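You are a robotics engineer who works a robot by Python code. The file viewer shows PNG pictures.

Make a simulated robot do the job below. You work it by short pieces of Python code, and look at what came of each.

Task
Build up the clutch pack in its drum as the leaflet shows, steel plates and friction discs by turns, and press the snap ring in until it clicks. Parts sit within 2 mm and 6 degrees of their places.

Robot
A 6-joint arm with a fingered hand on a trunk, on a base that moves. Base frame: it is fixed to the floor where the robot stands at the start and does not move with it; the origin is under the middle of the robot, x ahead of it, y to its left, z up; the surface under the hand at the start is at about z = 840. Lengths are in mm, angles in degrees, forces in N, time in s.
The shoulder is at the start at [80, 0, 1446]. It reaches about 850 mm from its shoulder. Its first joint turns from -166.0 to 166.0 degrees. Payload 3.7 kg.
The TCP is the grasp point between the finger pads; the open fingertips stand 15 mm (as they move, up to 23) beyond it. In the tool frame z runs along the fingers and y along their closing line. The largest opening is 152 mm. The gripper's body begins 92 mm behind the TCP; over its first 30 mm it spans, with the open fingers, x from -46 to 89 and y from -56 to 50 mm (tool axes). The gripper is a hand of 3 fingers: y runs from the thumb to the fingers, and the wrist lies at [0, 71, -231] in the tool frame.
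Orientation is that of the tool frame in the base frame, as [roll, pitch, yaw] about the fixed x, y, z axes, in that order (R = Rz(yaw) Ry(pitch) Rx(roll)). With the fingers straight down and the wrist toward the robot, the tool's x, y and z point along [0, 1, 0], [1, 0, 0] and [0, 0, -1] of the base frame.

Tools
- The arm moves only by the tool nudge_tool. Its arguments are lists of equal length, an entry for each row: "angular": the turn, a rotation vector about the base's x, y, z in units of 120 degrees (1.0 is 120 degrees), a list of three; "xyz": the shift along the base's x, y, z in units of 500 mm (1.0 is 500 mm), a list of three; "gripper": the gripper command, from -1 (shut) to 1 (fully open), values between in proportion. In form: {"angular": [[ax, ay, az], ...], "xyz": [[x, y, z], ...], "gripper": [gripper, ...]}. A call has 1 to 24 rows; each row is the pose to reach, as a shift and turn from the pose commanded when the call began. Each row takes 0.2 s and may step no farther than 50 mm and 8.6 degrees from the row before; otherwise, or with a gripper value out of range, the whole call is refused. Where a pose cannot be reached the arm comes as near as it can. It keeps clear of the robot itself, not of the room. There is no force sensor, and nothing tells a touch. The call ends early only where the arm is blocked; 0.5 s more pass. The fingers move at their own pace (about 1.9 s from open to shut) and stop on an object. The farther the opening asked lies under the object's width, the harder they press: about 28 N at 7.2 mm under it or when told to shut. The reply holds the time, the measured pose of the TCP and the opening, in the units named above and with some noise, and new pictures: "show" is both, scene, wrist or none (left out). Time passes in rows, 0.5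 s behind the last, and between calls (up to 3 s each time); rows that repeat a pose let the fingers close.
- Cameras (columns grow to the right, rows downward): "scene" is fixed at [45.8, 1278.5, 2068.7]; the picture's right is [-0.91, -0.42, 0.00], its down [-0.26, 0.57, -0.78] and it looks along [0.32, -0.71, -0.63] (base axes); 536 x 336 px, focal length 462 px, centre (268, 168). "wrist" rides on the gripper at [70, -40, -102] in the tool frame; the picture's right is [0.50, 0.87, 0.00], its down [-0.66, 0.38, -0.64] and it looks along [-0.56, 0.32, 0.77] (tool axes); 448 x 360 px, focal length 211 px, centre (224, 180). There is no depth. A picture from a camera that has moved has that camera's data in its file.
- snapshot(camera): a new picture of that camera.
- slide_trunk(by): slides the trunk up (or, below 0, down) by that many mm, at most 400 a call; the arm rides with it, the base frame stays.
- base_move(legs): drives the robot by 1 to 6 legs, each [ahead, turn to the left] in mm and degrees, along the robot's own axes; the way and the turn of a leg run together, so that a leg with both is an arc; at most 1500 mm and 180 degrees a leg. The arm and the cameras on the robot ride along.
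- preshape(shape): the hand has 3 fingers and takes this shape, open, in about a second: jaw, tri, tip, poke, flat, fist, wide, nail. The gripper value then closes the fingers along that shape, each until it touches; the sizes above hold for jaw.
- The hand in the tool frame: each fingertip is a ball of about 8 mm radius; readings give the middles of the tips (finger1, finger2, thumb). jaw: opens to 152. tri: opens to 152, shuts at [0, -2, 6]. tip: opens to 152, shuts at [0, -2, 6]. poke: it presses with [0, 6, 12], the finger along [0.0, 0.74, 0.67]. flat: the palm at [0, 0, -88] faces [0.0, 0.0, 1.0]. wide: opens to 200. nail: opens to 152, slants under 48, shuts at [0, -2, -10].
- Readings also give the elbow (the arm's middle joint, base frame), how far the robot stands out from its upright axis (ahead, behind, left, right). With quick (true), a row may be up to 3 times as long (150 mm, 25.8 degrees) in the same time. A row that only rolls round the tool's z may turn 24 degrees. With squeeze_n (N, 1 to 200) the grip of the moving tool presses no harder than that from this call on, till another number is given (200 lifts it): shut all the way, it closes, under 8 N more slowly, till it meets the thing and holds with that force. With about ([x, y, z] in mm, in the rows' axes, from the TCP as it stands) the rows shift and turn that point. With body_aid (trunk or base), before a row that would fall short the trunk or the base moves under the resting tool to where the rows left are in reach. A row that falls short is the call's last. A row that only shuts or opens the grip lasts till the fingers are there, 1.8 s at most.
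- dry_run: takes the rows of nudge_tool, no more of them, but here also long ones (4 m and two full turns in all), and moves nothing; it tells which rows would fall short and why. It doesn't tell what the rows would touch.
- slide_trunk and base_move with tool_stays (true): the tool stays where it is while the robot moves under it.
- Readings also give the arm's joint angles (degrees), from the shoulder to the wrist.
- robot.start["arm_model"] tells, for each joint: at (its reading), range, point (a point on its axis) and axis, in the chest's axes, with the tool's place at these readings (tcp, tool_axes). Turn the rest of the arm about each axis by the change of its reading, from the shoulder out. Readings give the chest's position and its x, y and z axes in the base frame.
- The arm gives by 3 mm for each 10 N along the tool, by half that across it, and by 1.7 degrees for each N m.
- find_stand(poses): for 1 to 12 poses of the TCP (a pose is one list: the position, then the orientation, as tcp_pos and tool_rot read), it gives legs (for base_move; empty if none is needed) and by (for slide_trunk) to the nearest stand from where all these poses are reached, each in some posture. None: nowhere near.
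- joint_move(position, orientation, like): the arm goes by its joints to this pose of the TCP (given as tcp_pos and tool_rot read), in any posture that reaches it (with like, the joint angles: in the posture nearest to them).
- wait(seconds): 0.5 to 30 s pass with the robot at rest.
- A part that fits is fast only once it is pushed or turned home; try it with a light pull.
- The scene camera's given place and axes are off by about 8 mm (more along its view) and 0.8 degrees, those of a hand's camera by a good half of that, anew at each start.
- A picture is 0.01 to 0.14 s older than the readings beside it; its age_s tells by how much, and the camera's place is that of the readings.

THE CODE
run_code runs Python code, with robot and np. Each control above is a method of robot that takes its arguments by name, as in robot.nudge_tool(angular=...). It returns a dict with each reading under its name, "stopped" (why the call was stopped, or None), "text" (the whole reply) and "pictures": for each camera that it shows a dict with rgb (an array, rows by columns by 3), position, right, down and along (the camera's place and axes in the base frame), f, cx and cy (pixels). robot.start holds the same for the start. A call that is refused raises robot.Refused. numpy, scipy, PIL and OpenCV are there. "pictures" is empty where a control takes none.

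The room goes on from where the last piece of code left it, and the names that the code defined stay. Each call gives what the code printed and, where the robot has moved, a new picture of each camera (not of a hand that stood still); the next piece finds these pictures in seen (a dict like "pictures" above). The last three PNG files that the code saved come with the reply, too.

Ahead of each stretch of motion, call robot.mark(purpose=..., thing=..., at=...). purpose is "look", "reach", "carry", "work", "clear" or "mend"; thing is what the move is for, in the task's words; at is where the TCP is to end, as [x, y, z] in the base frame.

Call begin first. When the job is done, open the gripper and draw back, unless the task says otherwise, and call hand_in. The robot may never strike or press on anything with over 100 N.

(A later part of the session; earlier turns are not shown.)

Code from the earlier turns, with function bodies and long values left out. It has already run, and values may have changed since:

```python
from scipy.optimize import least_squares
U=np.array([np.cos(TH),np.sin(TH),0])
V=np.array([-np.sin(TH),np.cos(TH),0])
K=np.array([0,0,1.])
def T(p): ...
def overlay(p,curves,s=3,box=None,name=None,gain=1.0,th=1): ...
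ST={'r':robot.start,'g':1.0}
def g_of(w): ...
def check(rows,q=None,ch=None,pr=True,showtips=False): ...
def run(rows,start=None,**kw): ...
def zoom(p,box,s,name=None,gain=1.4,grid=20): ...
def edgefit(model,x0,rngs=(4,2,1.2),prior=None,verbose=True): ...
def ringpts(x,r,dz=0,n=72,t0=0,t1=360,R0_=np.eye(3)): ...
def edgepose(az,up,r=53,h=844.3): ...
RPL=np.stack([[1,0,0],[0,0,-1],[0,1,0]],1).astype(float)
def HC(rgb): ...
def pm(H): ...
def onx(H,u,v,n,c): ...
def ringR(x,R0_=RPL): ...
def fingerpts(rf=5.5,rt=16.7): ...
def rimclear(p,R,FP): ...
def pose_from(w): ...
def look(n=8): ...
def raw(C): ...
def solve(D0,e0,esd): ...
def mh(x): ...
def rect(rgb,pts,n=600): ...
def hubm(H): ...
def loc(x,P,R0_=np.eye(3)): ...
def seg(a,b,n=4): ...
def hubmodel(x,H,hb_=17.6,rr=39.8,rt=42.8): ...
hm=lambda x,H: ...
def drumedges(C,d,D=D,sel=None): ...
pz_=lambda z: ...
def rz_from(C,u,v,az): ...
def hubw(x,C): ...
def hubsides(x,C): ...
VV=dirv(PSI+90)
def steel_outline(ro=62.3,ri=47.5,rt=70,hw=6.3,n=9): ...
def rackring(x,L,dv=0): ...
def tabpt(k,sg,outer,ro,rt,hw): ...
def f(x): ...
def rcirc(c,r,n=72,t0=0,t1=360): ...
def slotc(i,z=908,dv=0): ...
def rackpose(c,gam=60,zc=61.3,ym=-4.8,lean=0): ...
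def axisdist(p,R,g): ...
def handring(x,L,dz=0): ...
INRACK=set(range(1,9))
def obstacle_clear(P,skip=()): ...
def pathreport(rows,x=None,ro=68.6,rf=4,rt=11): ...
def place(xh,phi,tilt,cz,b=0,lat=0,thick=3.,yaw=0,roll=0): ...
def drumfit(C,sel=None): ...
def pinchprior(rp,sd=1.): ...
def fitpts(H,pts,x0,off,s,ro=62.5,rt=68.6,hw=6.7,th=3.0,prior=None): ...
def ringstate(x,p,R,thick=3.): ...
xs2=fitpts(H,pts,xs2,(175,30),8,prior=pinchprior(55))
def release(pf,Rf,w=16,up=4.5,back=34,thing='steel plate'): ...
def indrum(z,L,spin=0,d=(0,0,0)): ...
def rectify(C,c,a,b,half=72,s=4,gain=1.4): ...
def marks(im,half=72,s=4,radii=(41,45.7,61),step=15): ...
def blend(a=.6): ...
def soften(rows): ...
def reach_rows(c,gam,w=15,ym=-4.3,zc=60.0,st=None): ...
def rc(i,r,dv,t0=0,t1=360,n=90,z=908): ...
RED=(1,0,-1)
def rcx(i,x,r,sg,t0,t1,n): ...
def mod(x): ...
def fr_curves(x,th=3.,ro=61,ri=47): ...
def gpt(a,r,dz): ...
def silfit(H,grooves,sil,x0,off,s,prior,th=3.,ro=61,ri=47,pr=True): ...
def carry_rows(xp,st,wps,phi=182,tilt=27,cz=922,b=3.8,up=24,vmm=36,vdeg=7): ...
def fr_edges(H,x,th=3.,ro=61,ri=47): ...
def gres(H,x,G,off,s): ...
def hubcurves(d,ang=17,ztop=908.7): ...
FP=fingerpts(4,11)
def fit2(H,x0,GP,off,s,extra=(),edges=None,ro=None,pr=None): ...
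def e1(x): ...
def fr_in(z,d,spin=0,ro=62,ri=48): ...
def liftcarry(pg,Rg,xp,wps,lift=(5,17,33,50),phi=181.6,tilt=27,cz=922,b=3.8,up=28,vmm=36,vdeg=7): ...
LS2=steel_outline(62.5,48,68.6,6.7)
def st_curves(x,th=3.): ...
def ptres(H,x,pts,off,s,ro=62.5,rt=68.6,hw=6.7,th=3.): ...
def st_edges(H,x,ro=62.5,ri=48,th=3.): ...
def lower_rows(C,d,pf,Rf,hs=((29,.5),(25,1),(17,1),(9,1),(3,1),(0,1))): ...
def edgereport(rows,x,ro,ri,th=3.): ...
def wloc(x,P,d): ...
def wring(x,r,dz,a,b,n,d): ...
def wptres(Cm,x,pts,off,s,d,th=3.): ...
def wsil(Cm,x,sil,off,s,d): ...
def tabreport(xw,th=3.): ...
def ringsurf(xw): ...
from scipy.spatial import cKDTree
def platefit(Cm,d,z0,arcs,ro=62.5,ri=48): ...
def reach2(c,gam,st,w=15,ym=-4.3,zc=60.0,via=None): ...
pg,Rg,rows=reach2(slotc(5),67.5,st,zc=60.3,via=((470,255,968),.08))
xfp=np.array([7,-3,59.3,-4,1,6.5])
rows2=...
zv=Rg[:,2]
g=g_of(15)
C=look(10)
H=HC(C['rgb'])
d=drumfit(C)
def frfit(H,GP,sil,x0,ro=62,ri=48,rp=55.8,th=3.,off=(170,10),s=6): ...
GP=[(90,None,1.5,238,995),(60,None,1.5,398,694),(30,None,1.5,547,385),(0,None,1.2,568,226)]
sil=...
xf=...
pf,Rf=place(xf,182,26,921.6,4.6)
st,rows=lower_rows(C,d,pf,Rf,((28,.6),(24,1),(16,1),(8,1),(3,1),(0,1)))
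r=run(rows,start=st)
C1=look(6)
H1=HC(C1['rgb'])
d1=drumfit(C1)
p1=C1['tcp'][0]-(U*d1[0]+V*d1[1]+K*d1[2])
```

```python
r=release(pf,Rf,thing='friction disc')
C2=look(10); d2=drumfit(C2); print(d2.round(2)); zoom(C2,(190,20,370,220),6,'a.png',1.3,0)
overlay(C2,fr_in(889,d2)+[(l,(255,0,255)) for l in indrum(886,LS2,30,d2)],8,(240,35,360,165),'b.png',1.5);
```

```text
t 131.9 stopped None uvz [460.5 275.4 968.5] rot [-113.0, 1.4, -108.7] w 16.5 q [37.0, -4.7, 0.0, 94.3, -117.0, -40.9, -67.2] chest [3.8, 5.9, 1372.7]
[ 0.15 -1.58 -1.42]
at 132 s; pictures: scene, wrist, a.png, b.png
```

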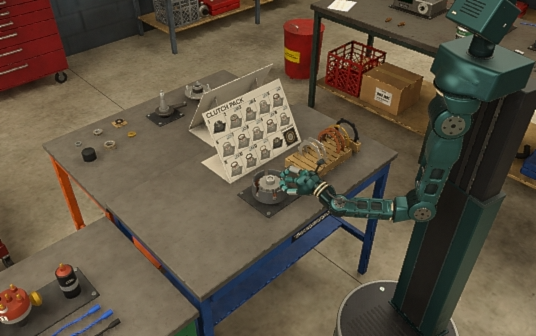

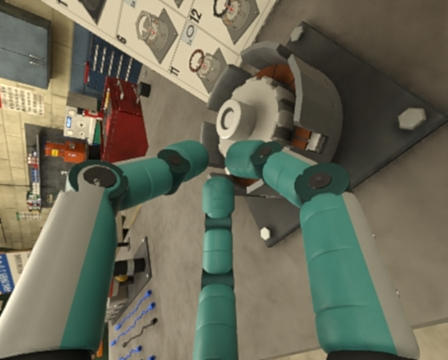

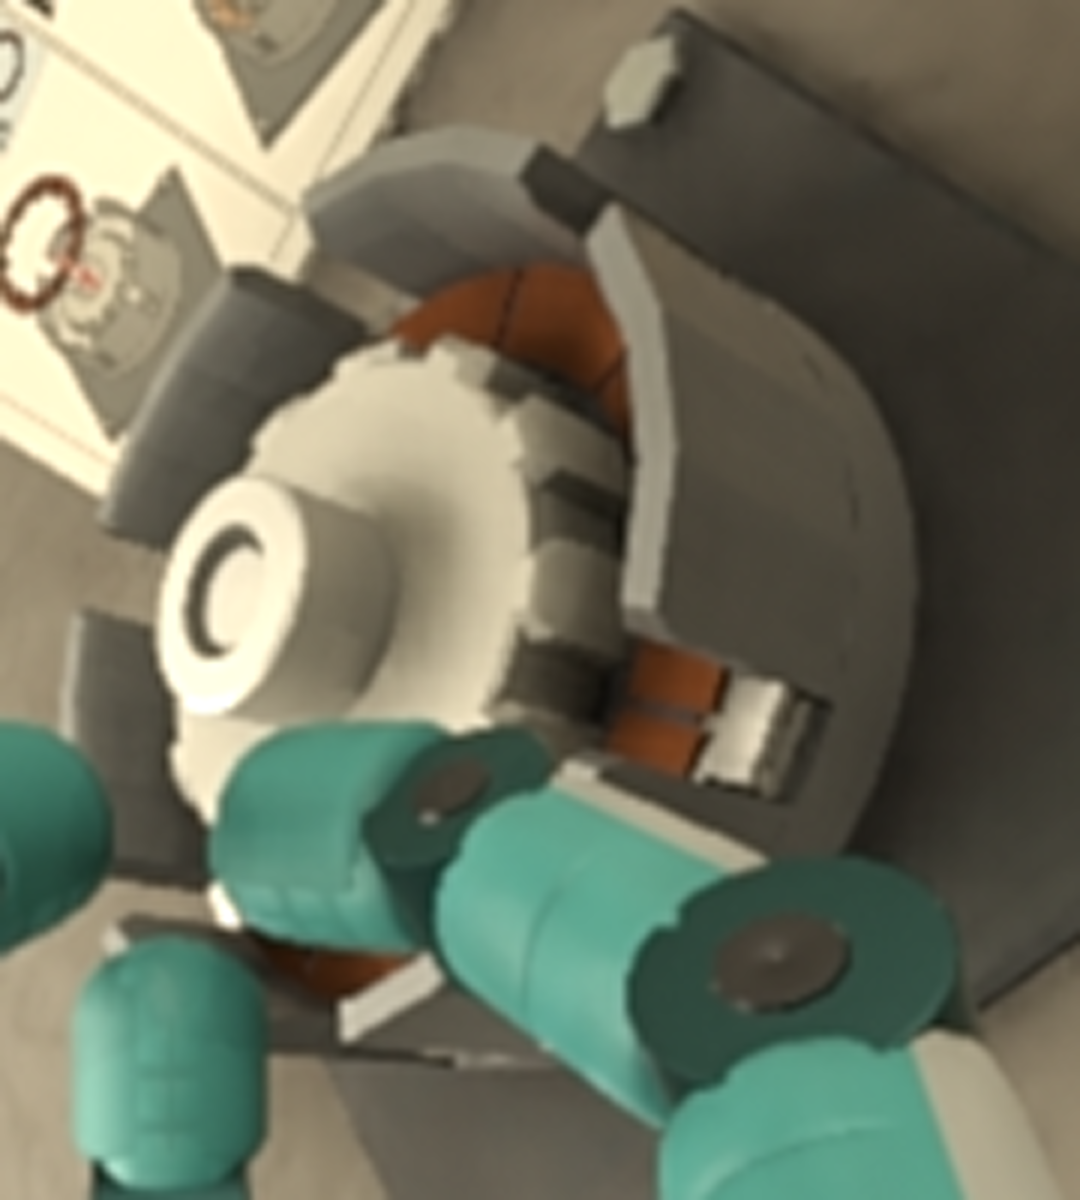

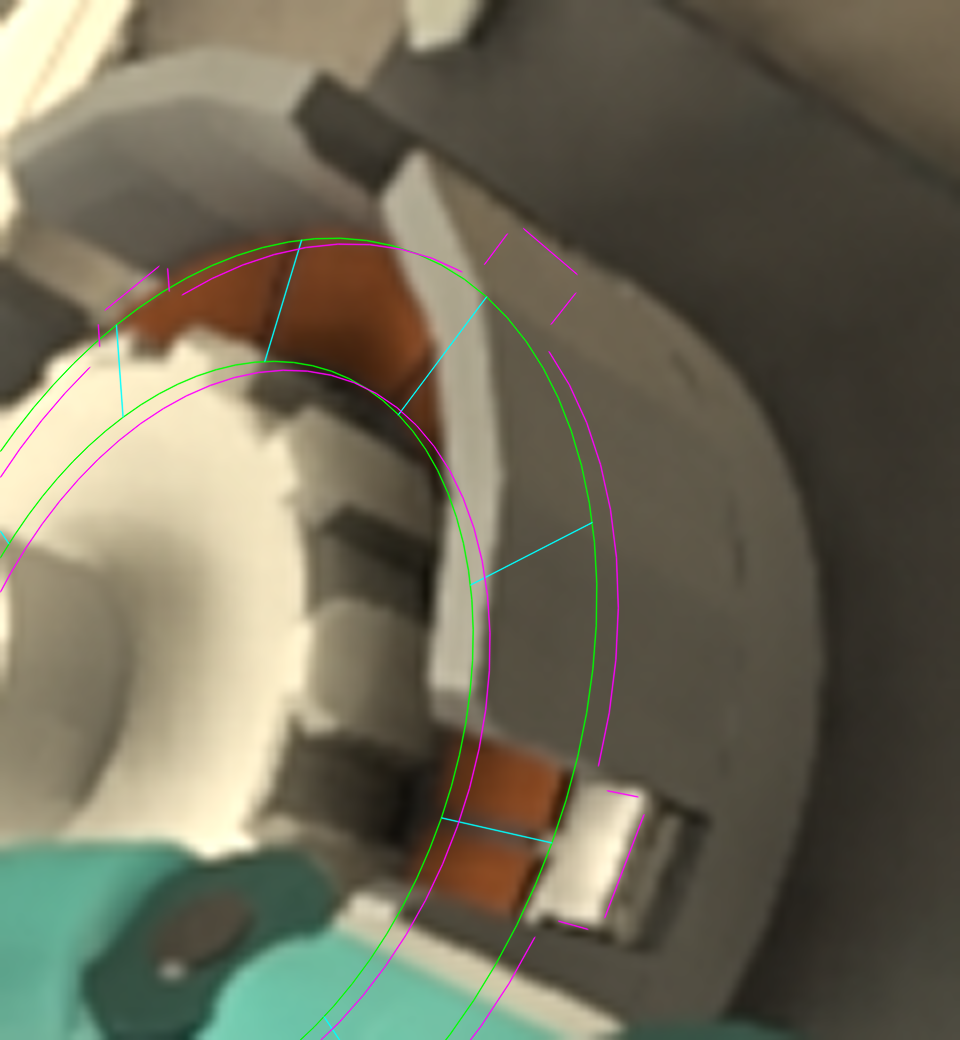

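```python
st=blend(); pg,Rg,rows=reach_rows(slotc(2),60,zc=61.0,st=st)
FO=fingerpts(11.5,15); print([round(min(obstacle_clear(p+FO@R.T,skip=(2,)).values())) for p,R,g in rows],max(e for q,e in check(rows,pr=False)))
robot.mark(purpose='reach',thing='steel plate',at=pg.tolist()); r=run(rows,start=st)
C=look(8); print(T(C['tcp'][0]),T(rows[-1][0]))
cv=[]
for i in (2,3):
    for dv in (-1.5,1.5): cv+=rackring(list(T(slotc(i,dv=dv)))+[0,0,0],LS2)
cv+=[(rc(i,62,dv),(0,255,255)) for i in (6,7) for dv in (-1.5,1.5)]
overlay(C,cv,4,(0,0,330,230),'a.png',1.3);
```

```text
[34, 39, 45, 52, 61, 72, 79, 74, 70, 65, 48, 28, 14, 9] 1.291992823844987e-11
t 135.2 stopped None uvz [483.3  40.2 950. ] rot [-179.8, 60.2, 159.6] w 14.3 q [73.0, -5.6, 0.0, 110.8, -51.9, -59.5, -55.1] chest [3.6, 6.0, 1372.7]
[483.04007367  40.24460173 950.12859437] [482.20315174  41.61470617 949.5       ]
at 135 s; pictures: scene, wrist, a.png
```

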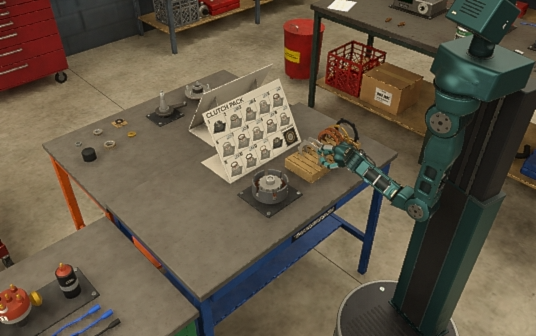

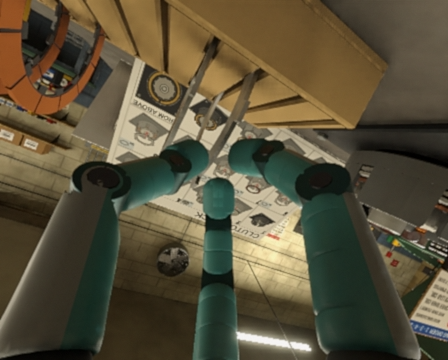

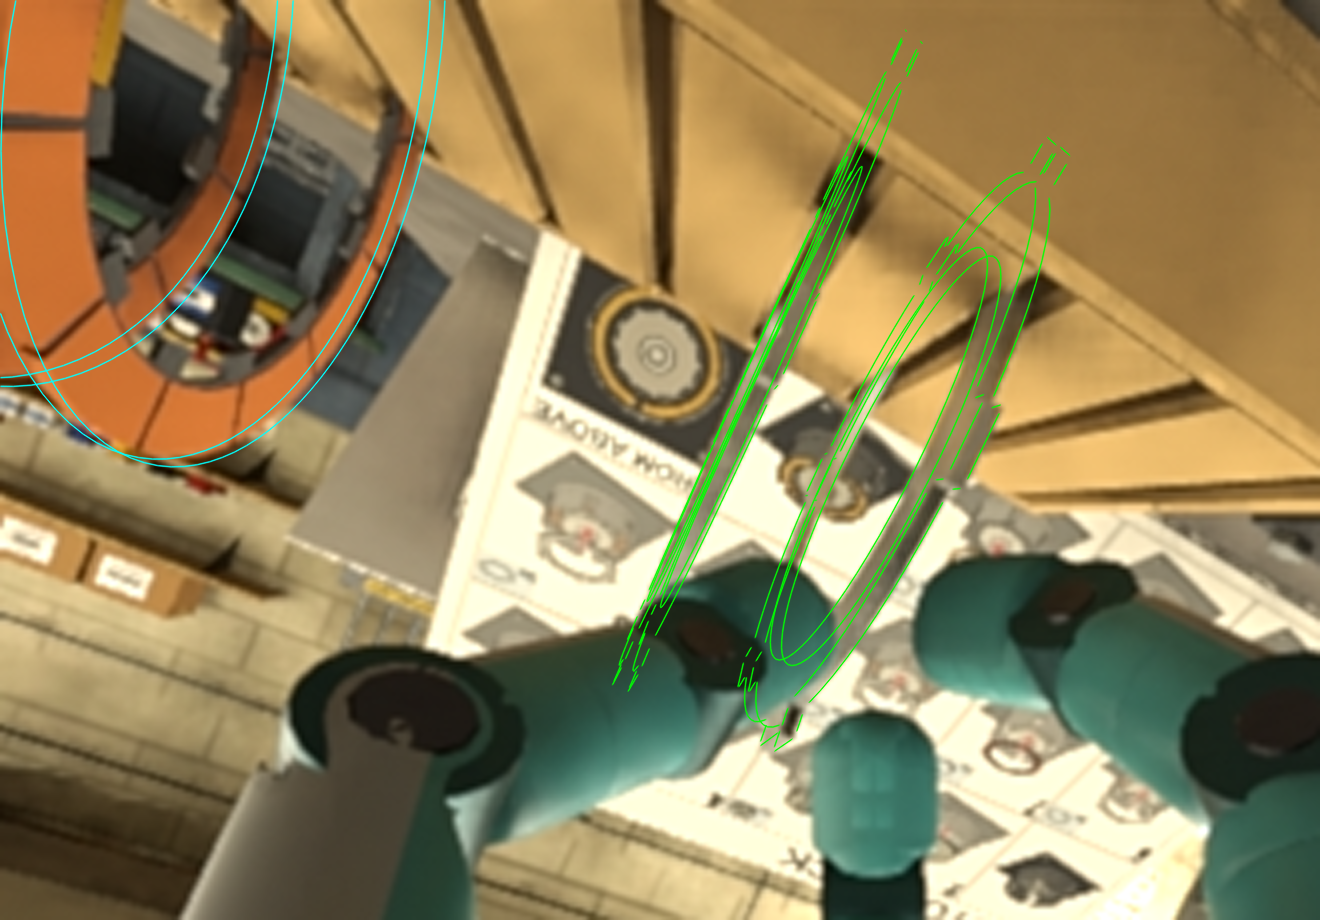

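```python
INRACK.discard(2)
xsp=np.array([3.2,-3,59.7,-4.5,.7,2.7])
pf,Rf,rows2=liftcarry(pg,Rg,xsp,[((500,70,1011),.06),((496,140,1016),.32),((485,240,1003),.82)],lift=(5,17,35,56),tilt=21,cz=926,b=2,up=30)
for xx in (xsp,xs2): print([{k:round(v) for k,v in obstacle_clear(p+ringpts(xx,68.6,1.5,R0_=RPL)@R.T).items()} for p,R,g in rows2][3:])
print(max(e for q,e in check(rows2,pr=False)))
st=blend(.7); zv=Rg[:,2]; g=g_of(15)
robot.mark(purpose='reach',thing='steel plate',at=pg.tolist())
r=run([(pg-zv*d_,Rg,g) for d_ in (13,5,0)]+[(pg,Rg,-1)]*2,start=st)
```

```text
[{'rings': 27, 'box': 9, 'drum': 166}, {'rings': 43, 'box': 23, 'drum': 151}, {'rings': 61, 'box': 30, 'drum': 132}, {'rings': 74, 'box': 35, 'drum': 117}, {'rings': 85, 'box': 39, 'drum': 103}, {'rings': 96, 'box': 44, 'drum': 90}, {'rings': 105, 'box': 50, 'drum': 79}, {'rings': 115, 'box': 57, 'drum': 69}, {'rings': 124, 'box': 66, 'drum': 60}, {'rings': 134, 'box': 75, 'drum': 52}, {'rings': 146, 'box': 86, 'drum': 45}, {'rings': 159, 'box': 98, 'drum': 40}, {'rings': 175, 'box': 109, 'drum': 33}, {'rings': 192, 'box': 117, 'drum': 21}, {'rings': 199, 'box': 121, 'drum': 16}, {'rings': 201, 'box': 122, 'drum': 14}]
[{'rings': 32, 'box': 9, 'drum': 145}, {'rings': 49, 'box': 21, 'drum': 130}, {'rings': 67, 'box': 26, 'drum': 110}, {'rings': 81, 'box': 29, 'drum': 95}, {'rings': 92, 'box': 32, 'drum': 81}, {'rings': 103, 'box': 37, 'drum': 68}, {'rings': 112, 'box': 44, 'drum': 57}, {'rings': 121, 'box': 51, 'drum': 47}, {'rings': 129, 'box': 59, 'drum': 38}, {'rings': 138, 'box': 68, 'drum': 30}, {'rings': 148, 'box': 77, 'drum': 23}, {'rings': 160, 'box': 88, 'drum': 19}, {'rings': 174, 'box': 99, 'drum': 13}, {'rings': 189, 'box': 107, 'drum': 1}, {'rings': 195, 'box': 111, 'drum': 0}, {'rings': 198, 'box':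 113, 'drum': 0}]
1.6024576520715063e-11
t 137.3 stopped None uvz [501.   42.4 938.3] rot [179.5, 59.8, 159.0] w 3.3 q [73.1, -2.6, 0.0, 105.4, -52.6, -58.3, -53.2] chest [4.0, 5.8, 1372.6]
at 137 s; pictures: scene, wrist
```

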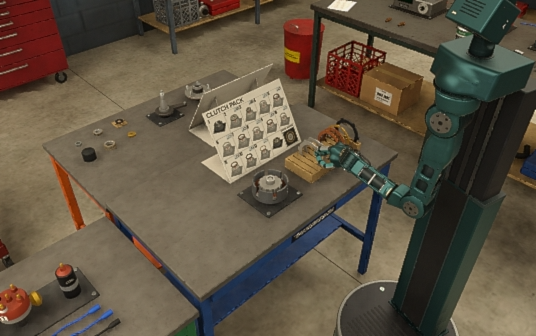

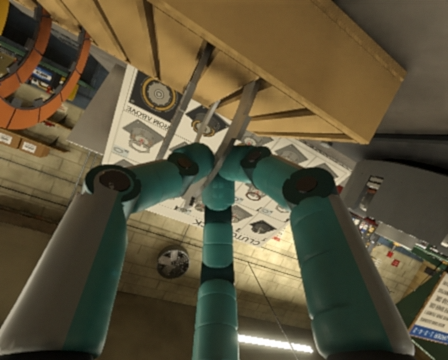

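```python
pf,Rf,rows2=liftcarry(pg,Rg,xsp,[((500,70,1011),.06),((496,140,1016),.32),((485,240,1005),.82)],lift=(5,17,35,56),tilt=21,cz=926,b=2,up=34)
robot.mark(purpose='carry',thing='steel plate',at=pf.tolist()); r=run(rows2,start=ST['cmd'])
C=look(10); H=HC(C['rgb']); d=drumfit(C); print(d.round(2))
overlay(H,st_curves(xsp),6,(170,10,330,220),'b.png',1.3); zoom(C,(170,10,330,220),6,'a.png',1.3,0);
```

```text
t 141.5 stopped None uvz [481.  279.2 975.1] rot [-106.4, 1.8, -108.4] w 3.3 q [38.9, -1.1, 0.0, 85.6, -131.3, -45.5, -52.9] chest [4.0, 5.0, 1372.8]
[-0.38 -0.5  -1.23]
at 142 s; pictures: scene, wrist, b.png, a.png
```

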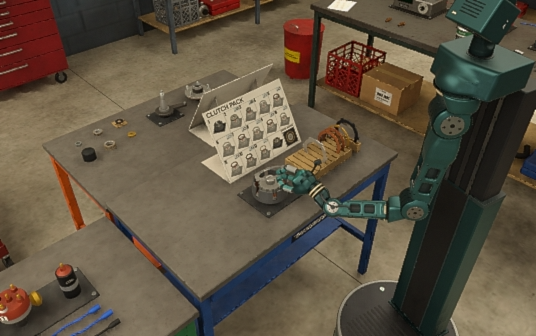

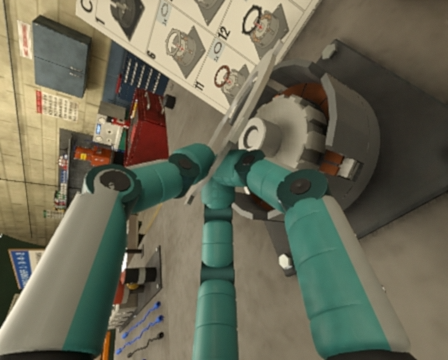

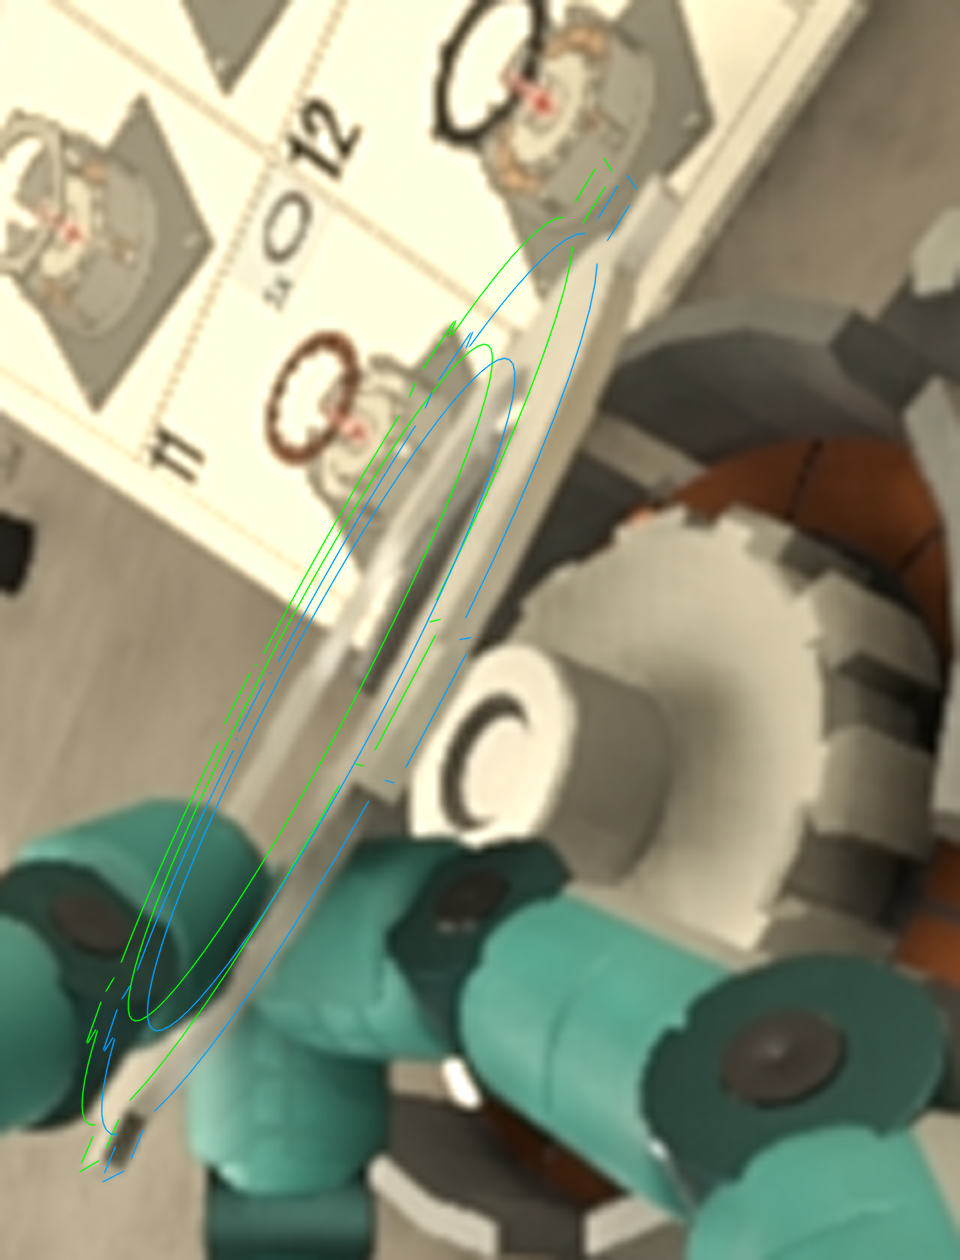

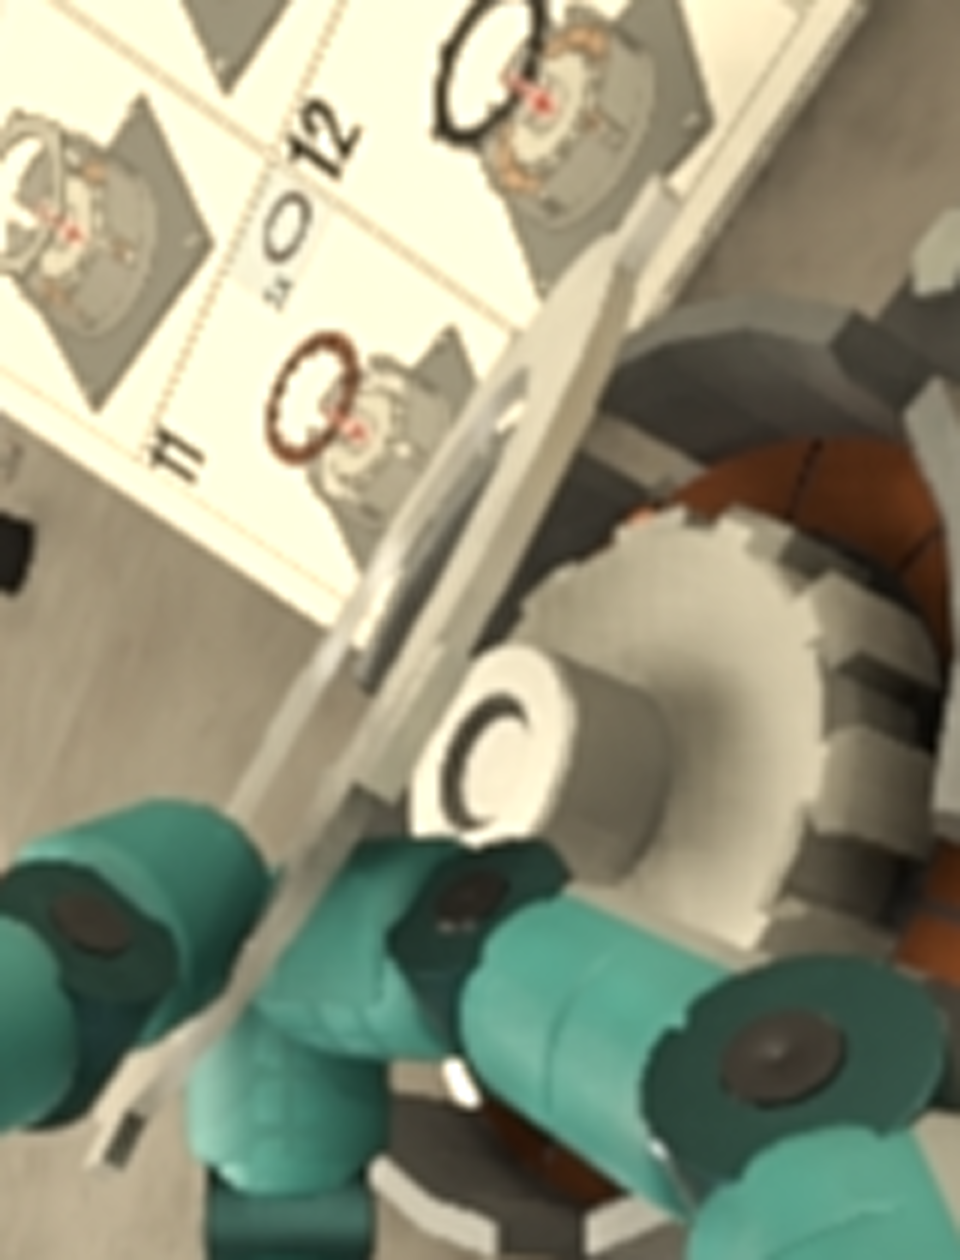

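```python
pts=[(60,-1,1,0,443,641),(60,1,1,0,359,781),(60,1,1,1,392,801),(0,1,1,0,659,185),(0,1,1,1,681,202),(0,1,0,0,616,258),(0,1,0,1,638,276),(120,-1,0,0,127,1109),(120,-1,0,1,146,1119),(120,-1,1,0,102,1159),(120,-1,1,1,122,1169)]
xs=fitpts(H,pts,[4,0,59,-8,0,4],(170,10),6,prior=pinchprior(56.3,1.))
xs_=edgefit(lambda x:st_edges(H,x),xs,rngs=(1.5,1),prior=lambda x:np.r_[ptres(H,x,pts,(170,10),6)/.35,pinchprior(56.3,1.)(x)])
overlay(H,st_curves(xs_),6,(170,10,330,220),'b.png',1.3)
ringstate(xs_,C['tcp'][0]-(U*d[0]+V*d[1]+K*d[2]),C['tcp'][1])
for tilt in (20,22,24):
    for cz in np.arange(918,930,.5):
        p_,R_=place(xs_,181.6,tilt,cz,2); c_=rimclear(p_,R_,FP)
        if c_>1.5: print(tilt,cz,T(p_).round(1),round(c_,1)); break
```

```text
[ 4.8   1.26 58.67 -8.5   0.61  4.95] sd [0.23 0.37 0.31 0.33 0.22 0.23] 
 [ 0.2 -0.6  0.   0.4 -0.3  0.1 -0.3  0.5  0.2  0.9 -0.2 -0.5  0.2 -0.5
 -0.2 -0.4  0.6 -0.  -0.3 -0.1  0.4  0.2 -0.7  0.3]
fit [ 4.65  1.05 58.57 -8.33  0.26  4.8 ] sd [0.11 0.1  0.29 0.05 0.08 0.26] n [15, 10, 20, 28, 18] mad 0.25
centre [-8.000e-01 -5.000e-01  9.563e+02] tilt 24.7 toward -0.2 y az 179.3
20 928.5 [482.5 278.6 942.8] 1.9
22 926.0 [483.1 278.6 942.3] 1.6
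24 924.0 [483.7 278.7 942.3] 1.9
at 142 s; pictures: b.png
```

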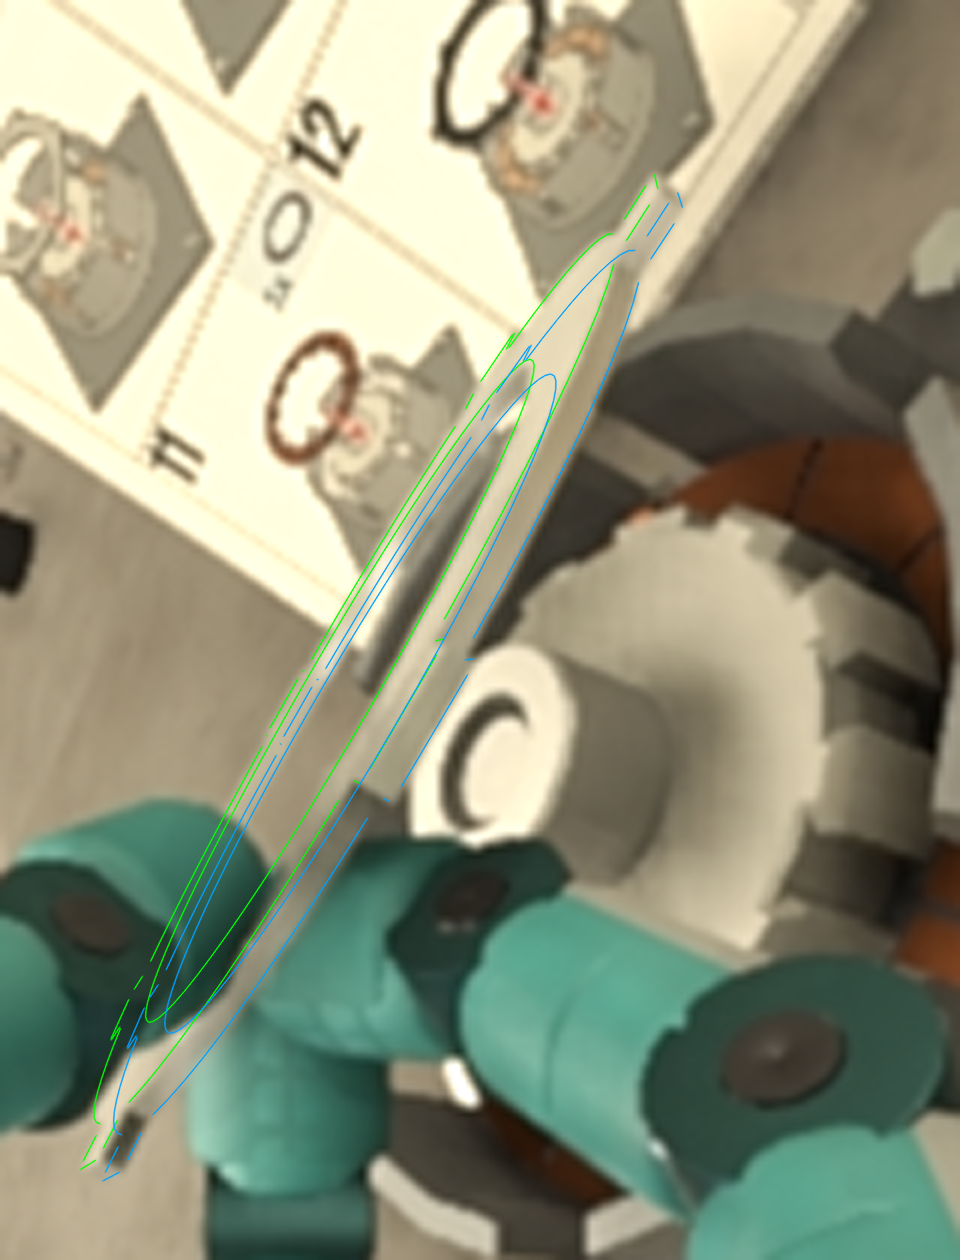

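```python
pf,Rf=place(xs_,181.6,22,925.6,2.0); st,rows=lower_rows(C,d,pf,Rf,((29,.6),(23,1),(15,1),(8,1),(3,1),(0,1))); edgereport(rows,xs_,62.5,47.5)
robot.mark(purpose='carry',thing='steel plate',at=pf.tolist()); r=run(rows,start=st)
C1=look(6); H1=HC(C1['rgb']); d1=drumfit(C1); p1=C1['tcp'][0]-(U*d1[0]+V*d1[1]+K*d1[2]); print(d1.round(2),T(p1-pf).round(1)); ringstate(xs_,p1,C1['tcp'][1])
overlay(H1,st_curves(xs_),5,(170,10,370,220),'b.png',1.3); zoom(H1,(170,10,370,220),5,'a.png',1.3,0);
```

```text
h0 33.3 dxy [-2.   1.6  0. ] turn 3.5
[482.3 279.3 970.9] outer max r below rim None inner min r below hub top None finger 30.4
[483.1 278.6 964.9] outer max r below rim None inner min r below hub top None finger 24.2
[483.1 278.6 956.9] outer max r below rim 60.9 inner min r below hub top None finger 16.2
[483.1 278.6 949.9] outer max r below rim 62.3 inner min r below hub top None finger 9.2
[483.1 278.6 944.9] outer max r below rim 62.8 inner min r below hub top None finger 4.2
[483.1 278.6 941.9] outer max r below rim 62.9 inner min r below hub top 45.5 finger 1.2
t 143.6 stopped None uvz [484.1 278.4 940.8] rot [-103.8, 1.6, -106.5] w 3.3 q [40.9, 0.7, 0.0, 73.9, -143.0, -51.7, -38.4] chest [4.4, 4.8, 1372.8]
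[ 0.17 -1.38 -2.13] [0.6 1.  0.9]
centre [2.500e+00 8.000e-01 9.262e+02] tilt 22.3 toward 1.6 y az 181.3
at 144 s; pictures: scene, wrist, b.png, a.png
```

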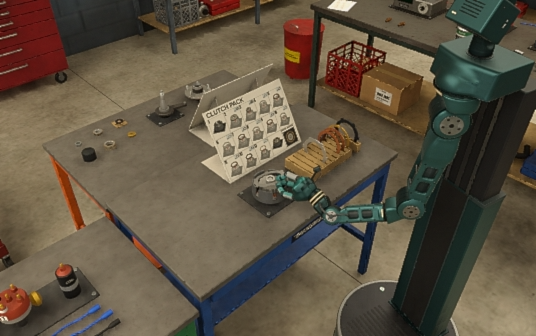

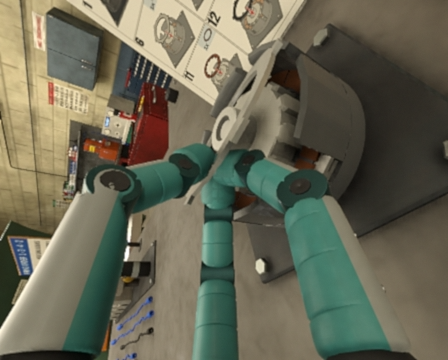

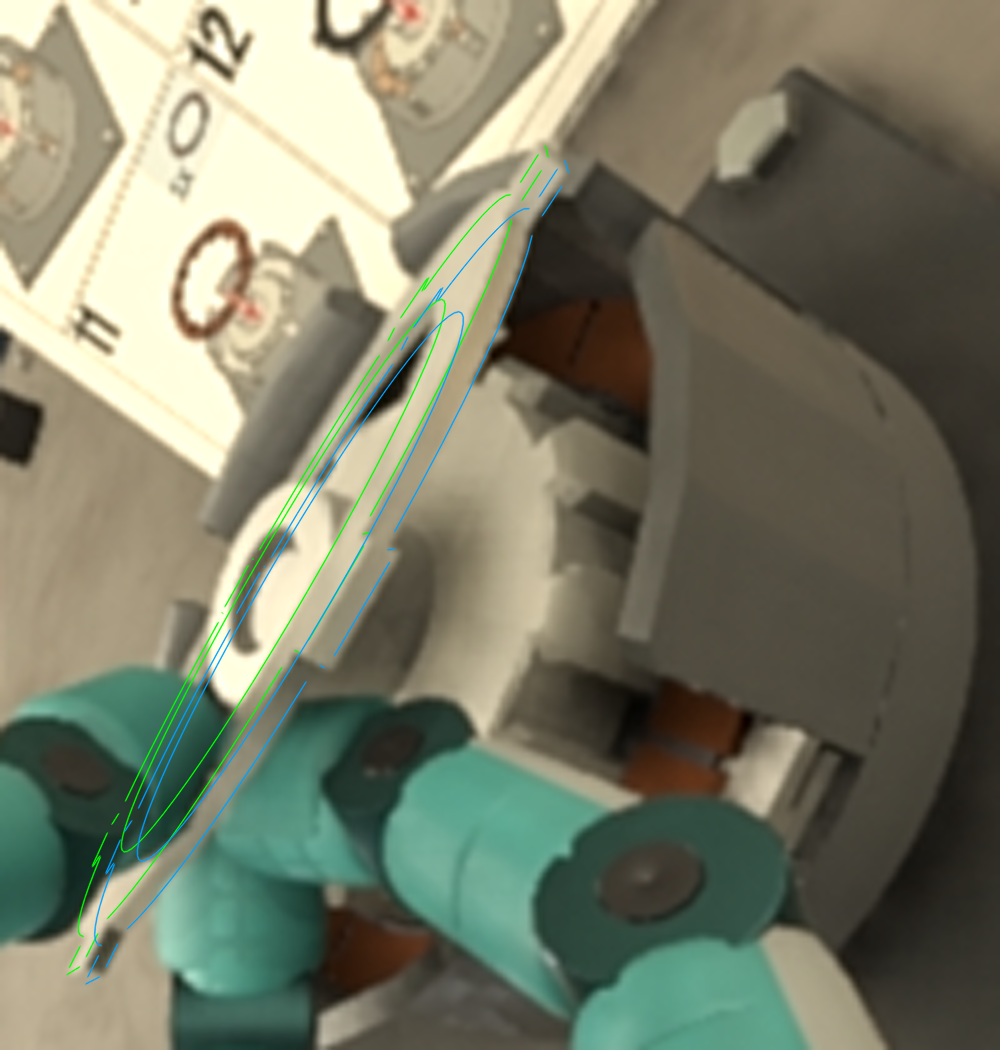

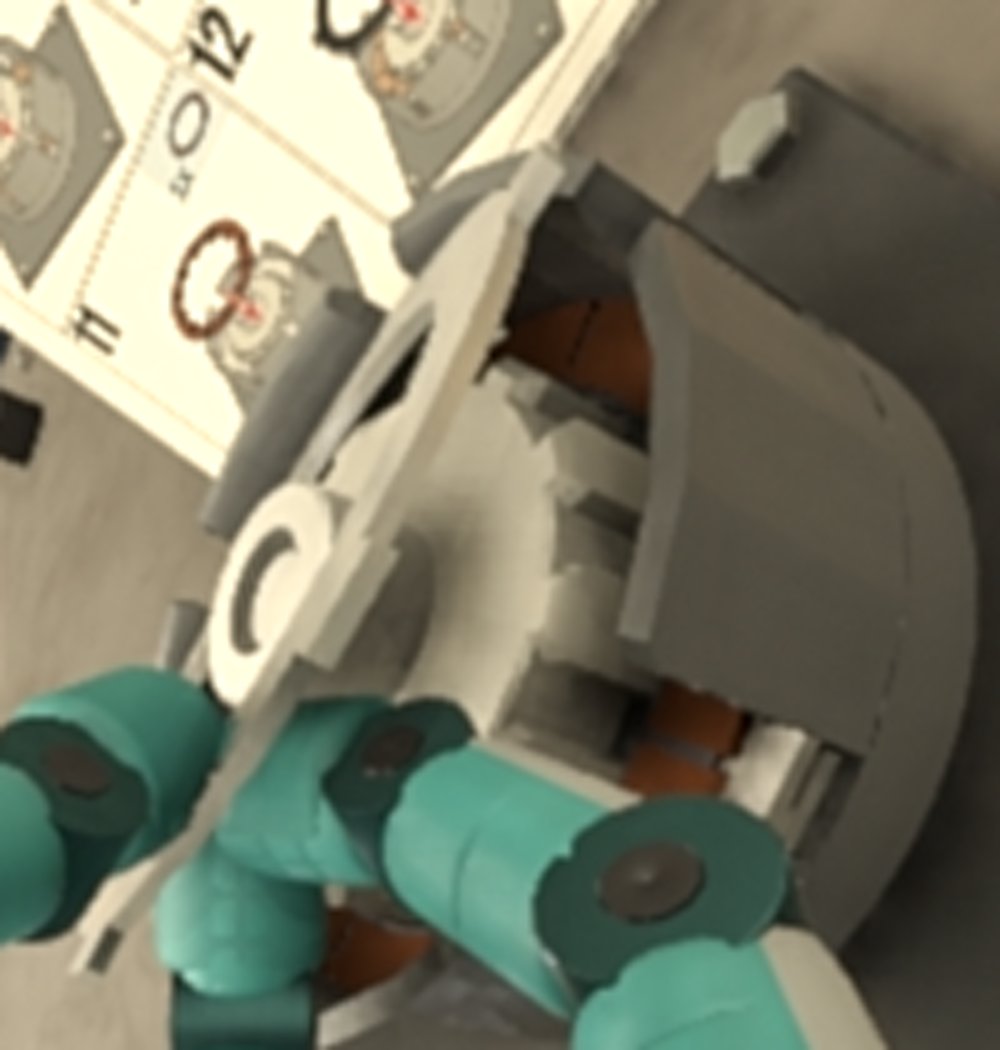

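```python
def release2(pf,Rf,w=15,up=2.5,back=36,thing='steel plate',corr=np.zeros(3)):
    yv,zv=Rf[:,1],Rf[:,2]; g=g_of(w); p=pf+corr
    end=p-yv*(up+11)-zv*back
    robot.mark(purpose='clear',thing=thing,at=end.tolist())
    rows=[(p-yv*up*.5,Rf,g),(p-yv*up-zv*2,Rf,g),(p-yv*(up+3)-zv*26,Rf,g),(end+yv*2+zv*2,Rf,g),(end,Rf,g)]
    return run(rows,start=ST['cmd'])
r=release2(pf,Rf,corr=-V*.6-U*.5)
C2=look(10); d2=drumfit(C2); print(d2.round(2)); zoom(C2,(190,20,370,220),6,'a.png',1.3,0)
overlay(C2,[(l,(255,0,255)) for l in indrum(892.5,LS2,30,d2)],6,(190,20,370,220),'b.png',1.3);
```

```text
t 145.7 stopped None uvz [450.6 273.8 963.6] rot [-103.8, 1.6, -106.4] w 16.6 q [37.3, -5.5, 0.0, 85.7, -137.1, -49.7, -46.4] chest [3.5, 4.9, 1372.8]
[ 0.41 -0.37 -1.33]
at 146 s; pictures: scene, wrist, a.png, b.png
```

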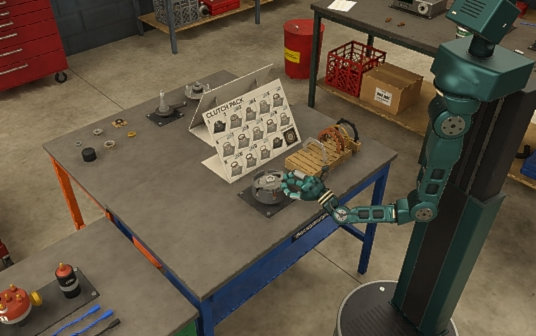

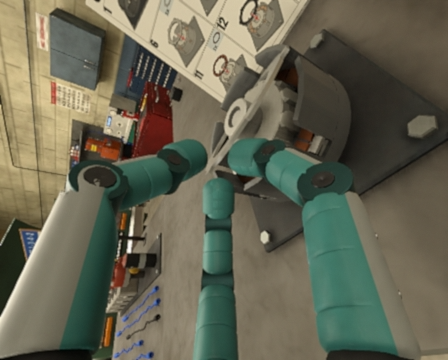

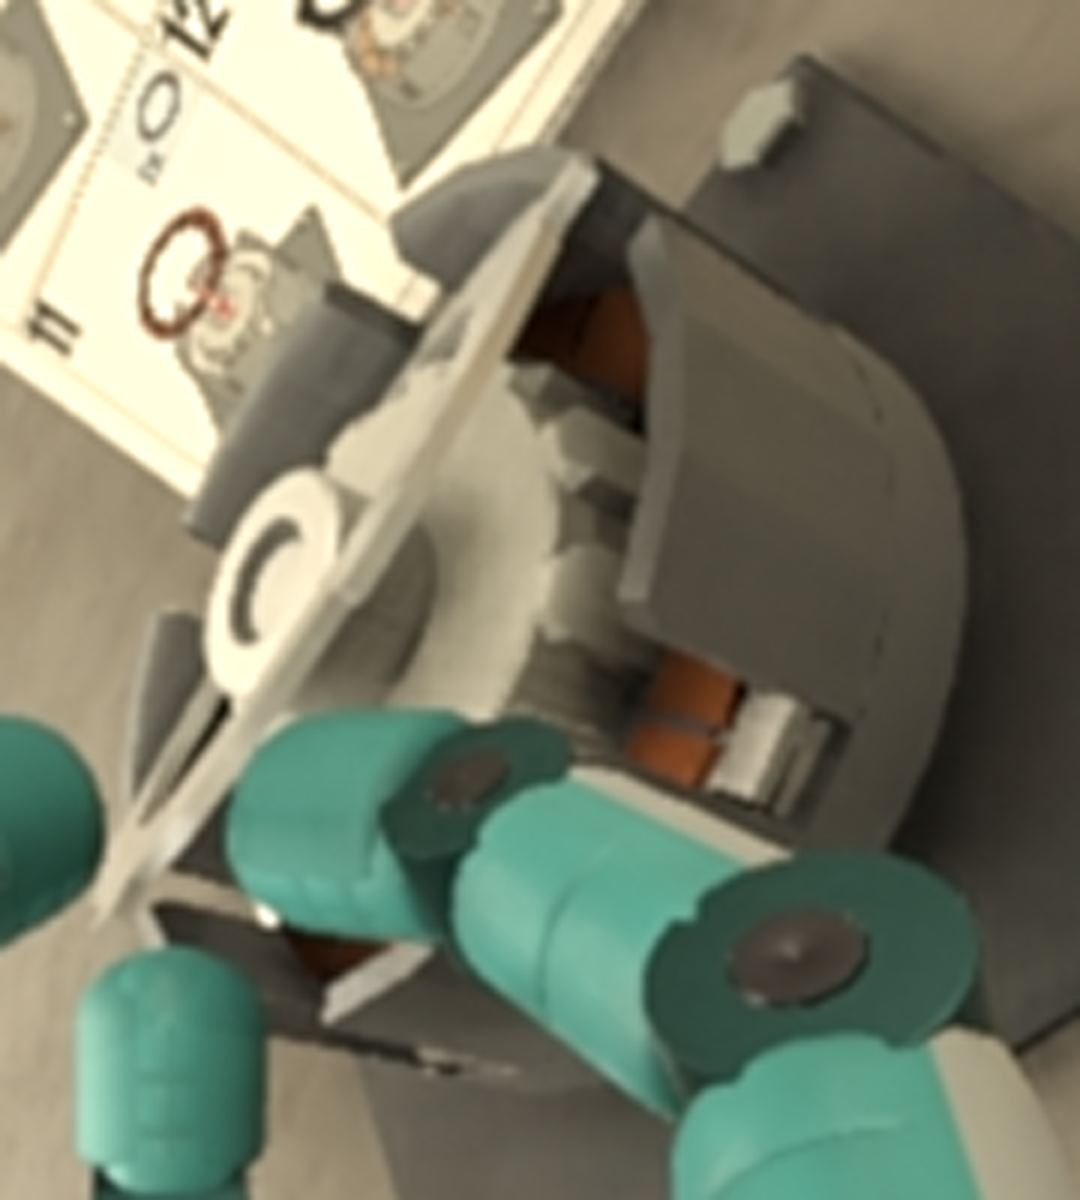

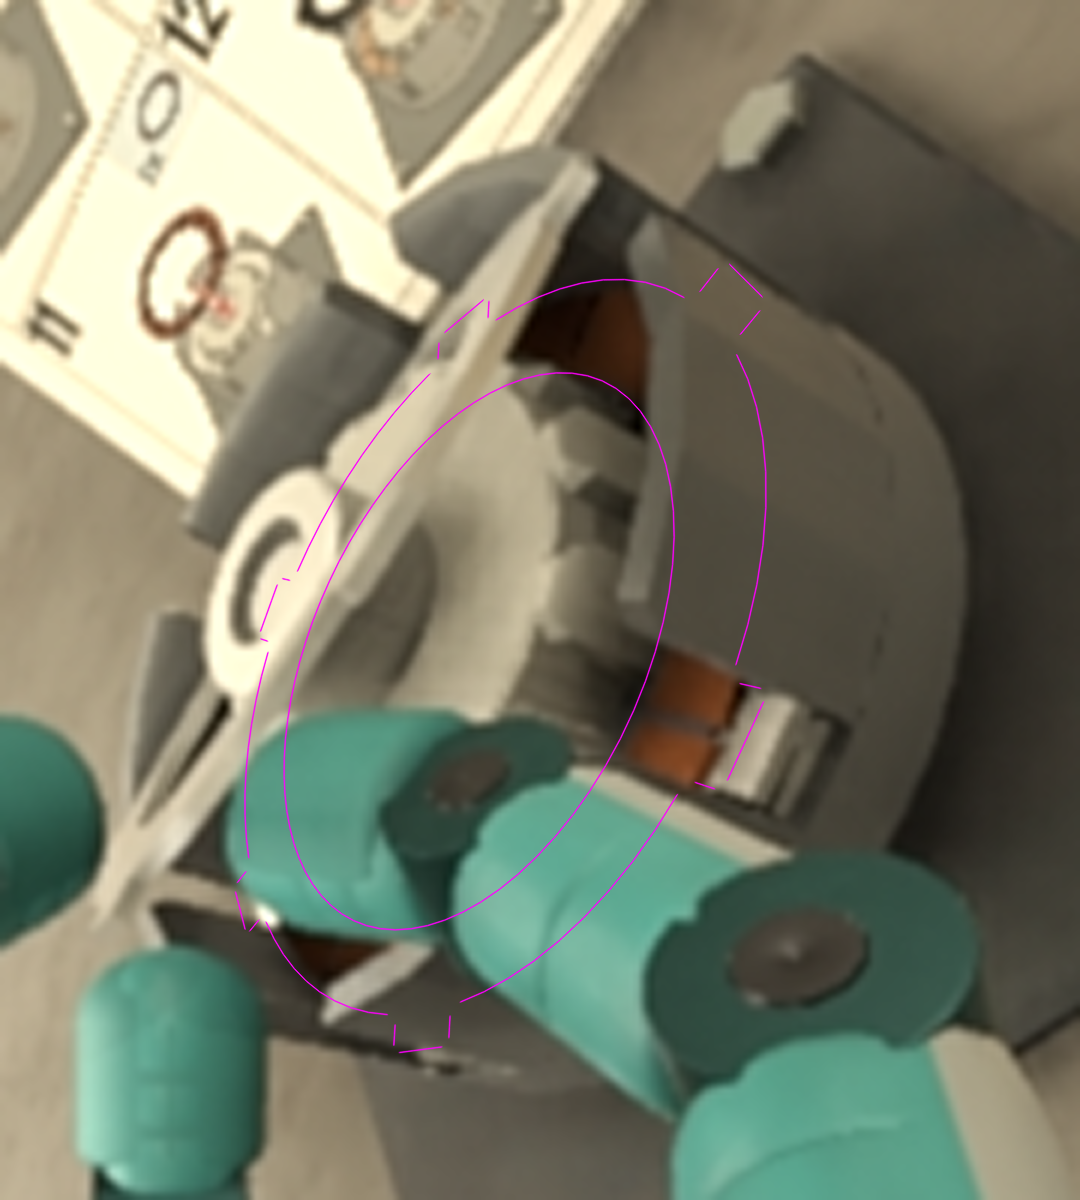

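```python
pw=[(60,1,1,0,333,594),(60,1,1,1,354,607),(60,-1,1,1,420,503),(0,1,1,0,580,160),(0,1,1,1,599,177),(0,1,0,0,545,216),(0,1,0,1,564,232),(120,-1,1,0,99,915)]
sil=[(62.5,0,-60,0,480,255),(62.5,0,-70,-10,425,325),(62.5,0,180,250,205,690),(62.5,0,150,250,135,795),(62.5,3,60,110,270,715),(62.5,3,10,60,490,375)]
xw=least_squares(lambda x:np.r_[wptres(C2,x,pw,(190,20),6,d2),wsil(C2,x,sil,(190,20),6,d2)],[5,0,922,-27,0,0],loss='soft_l1').x; print(xw.round(1),wptres(C2,xw,pw,(190,20),6,d2).round(1),wsil(C2,xw,sil,(190,20),6,d2).round(1))
overlay(C2,[wloc(xw,l,d2) for l in LS2]+[(wloc(xw,l+K*3,d2),(0,160,255)) for l in LS2],6,(190,20,370,220),'b.png',1.3); tabreport(xw)
def touchz(RS,Rp,uu,vv=279):
    F=T(FO@Rp.T)+[uu,vv,0]; tr=cKDTree(RS[:,:2]); dd,ii=tr.query(F[:,:2]); m=dd<2.2
    if not m.any(): print(uu,'none'); return
    h=RS[ii[m],2]-F[m,2]; j=h.argmax(); print(uu,'touch at tcp z',h[j].round(1),'ring pt',RS[ii[m][j]].round(0),'tool pt',FO[m][j].round(0),'lowest',F[:,2].min().round(1))
p2=C2['tcp'][0]-(U*d2[0]+V*d2[1]+K*d2[2]); print(T(p2)); RS=T(ringsurf(xw))
for uu in (475,485,495,500,505): touchz(RS,ST['cmd'][1],uu)
```

```text
[ 4.200e+00 -3.000e-01  9.241e+02 -2.560e+01 -4.000e-01  1.000e+00] [-0.3 -0.  -0.1  0.4  0.4 -0.2 -0.2  0.4 -0.2  0.  -0.2 -0.5 -0.2 -0.8
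  0.2 -0.1] [-0.8 -1.2  1.5  0.1  0.4 -0. ]
0 slot 272 off,z [7.7, 918.3, -4.4, 924.1]
60 slot 212 off,z [10.1, 945.5, -2.9, 948.4]
120 slot 152 off,z [1.4, 948.5, -11.7, 945.7]
180 slot 92 off,z [1.9, 924.4, -10.2, 918.6]
240 slot 32 off,z [6.6, 897.2, -6.5, 894.3]
300 slot 332 off,z [3.7, 894.2, -9.4, 897.0]
[[63.0, 923.9], [59.5, 937.4], [54.7, 947.4], [52.2, 951.1], [54.2, 947.5], [58.9, 937.7], [62.3, 924.2], [62.8, 910.7], [61.4, 900.7], [60.6, 897.0], [61.7, 900.6], [63.3, 910.4]]
[[48.4, 921.2], [45.9, 931.6], [42.3, 939.3], [40.4, 942.1], [41.9, 939.4], [45.3, 931.8], [47.8, 921.5], [48.0, 911.1], [46.9, 903.4], [46.2, 900.6], [47.1, 903.3], [48.5, 910.9]]
[450.03320539 274.61036229 964.60153848]
475 touch at tcp z 962.2 ring pt [487. 264. 950.] tool pt [16.  9. 11.] lowest -27.4
485 touch at tcp z 971.6 ring pt [488. 262. 950.] tool pt [17. 21.  4.] lowest -27.4
495 touch at tcp z 976.2 ring pt [485. 251. 951.] tool pt [27. 27. -6.] lowest -27.4
500 touch at tcp z 975.9 ring pt [485. 251. 951.] tool pt [ 29.  28. -12.] lowest -27.4
505 touch at tcp z 975.3 ring pt [487. 248. 950.] tool pt [ 31.  29. -16.] lowest -27.4
at 146 s; pictures: b.png
```

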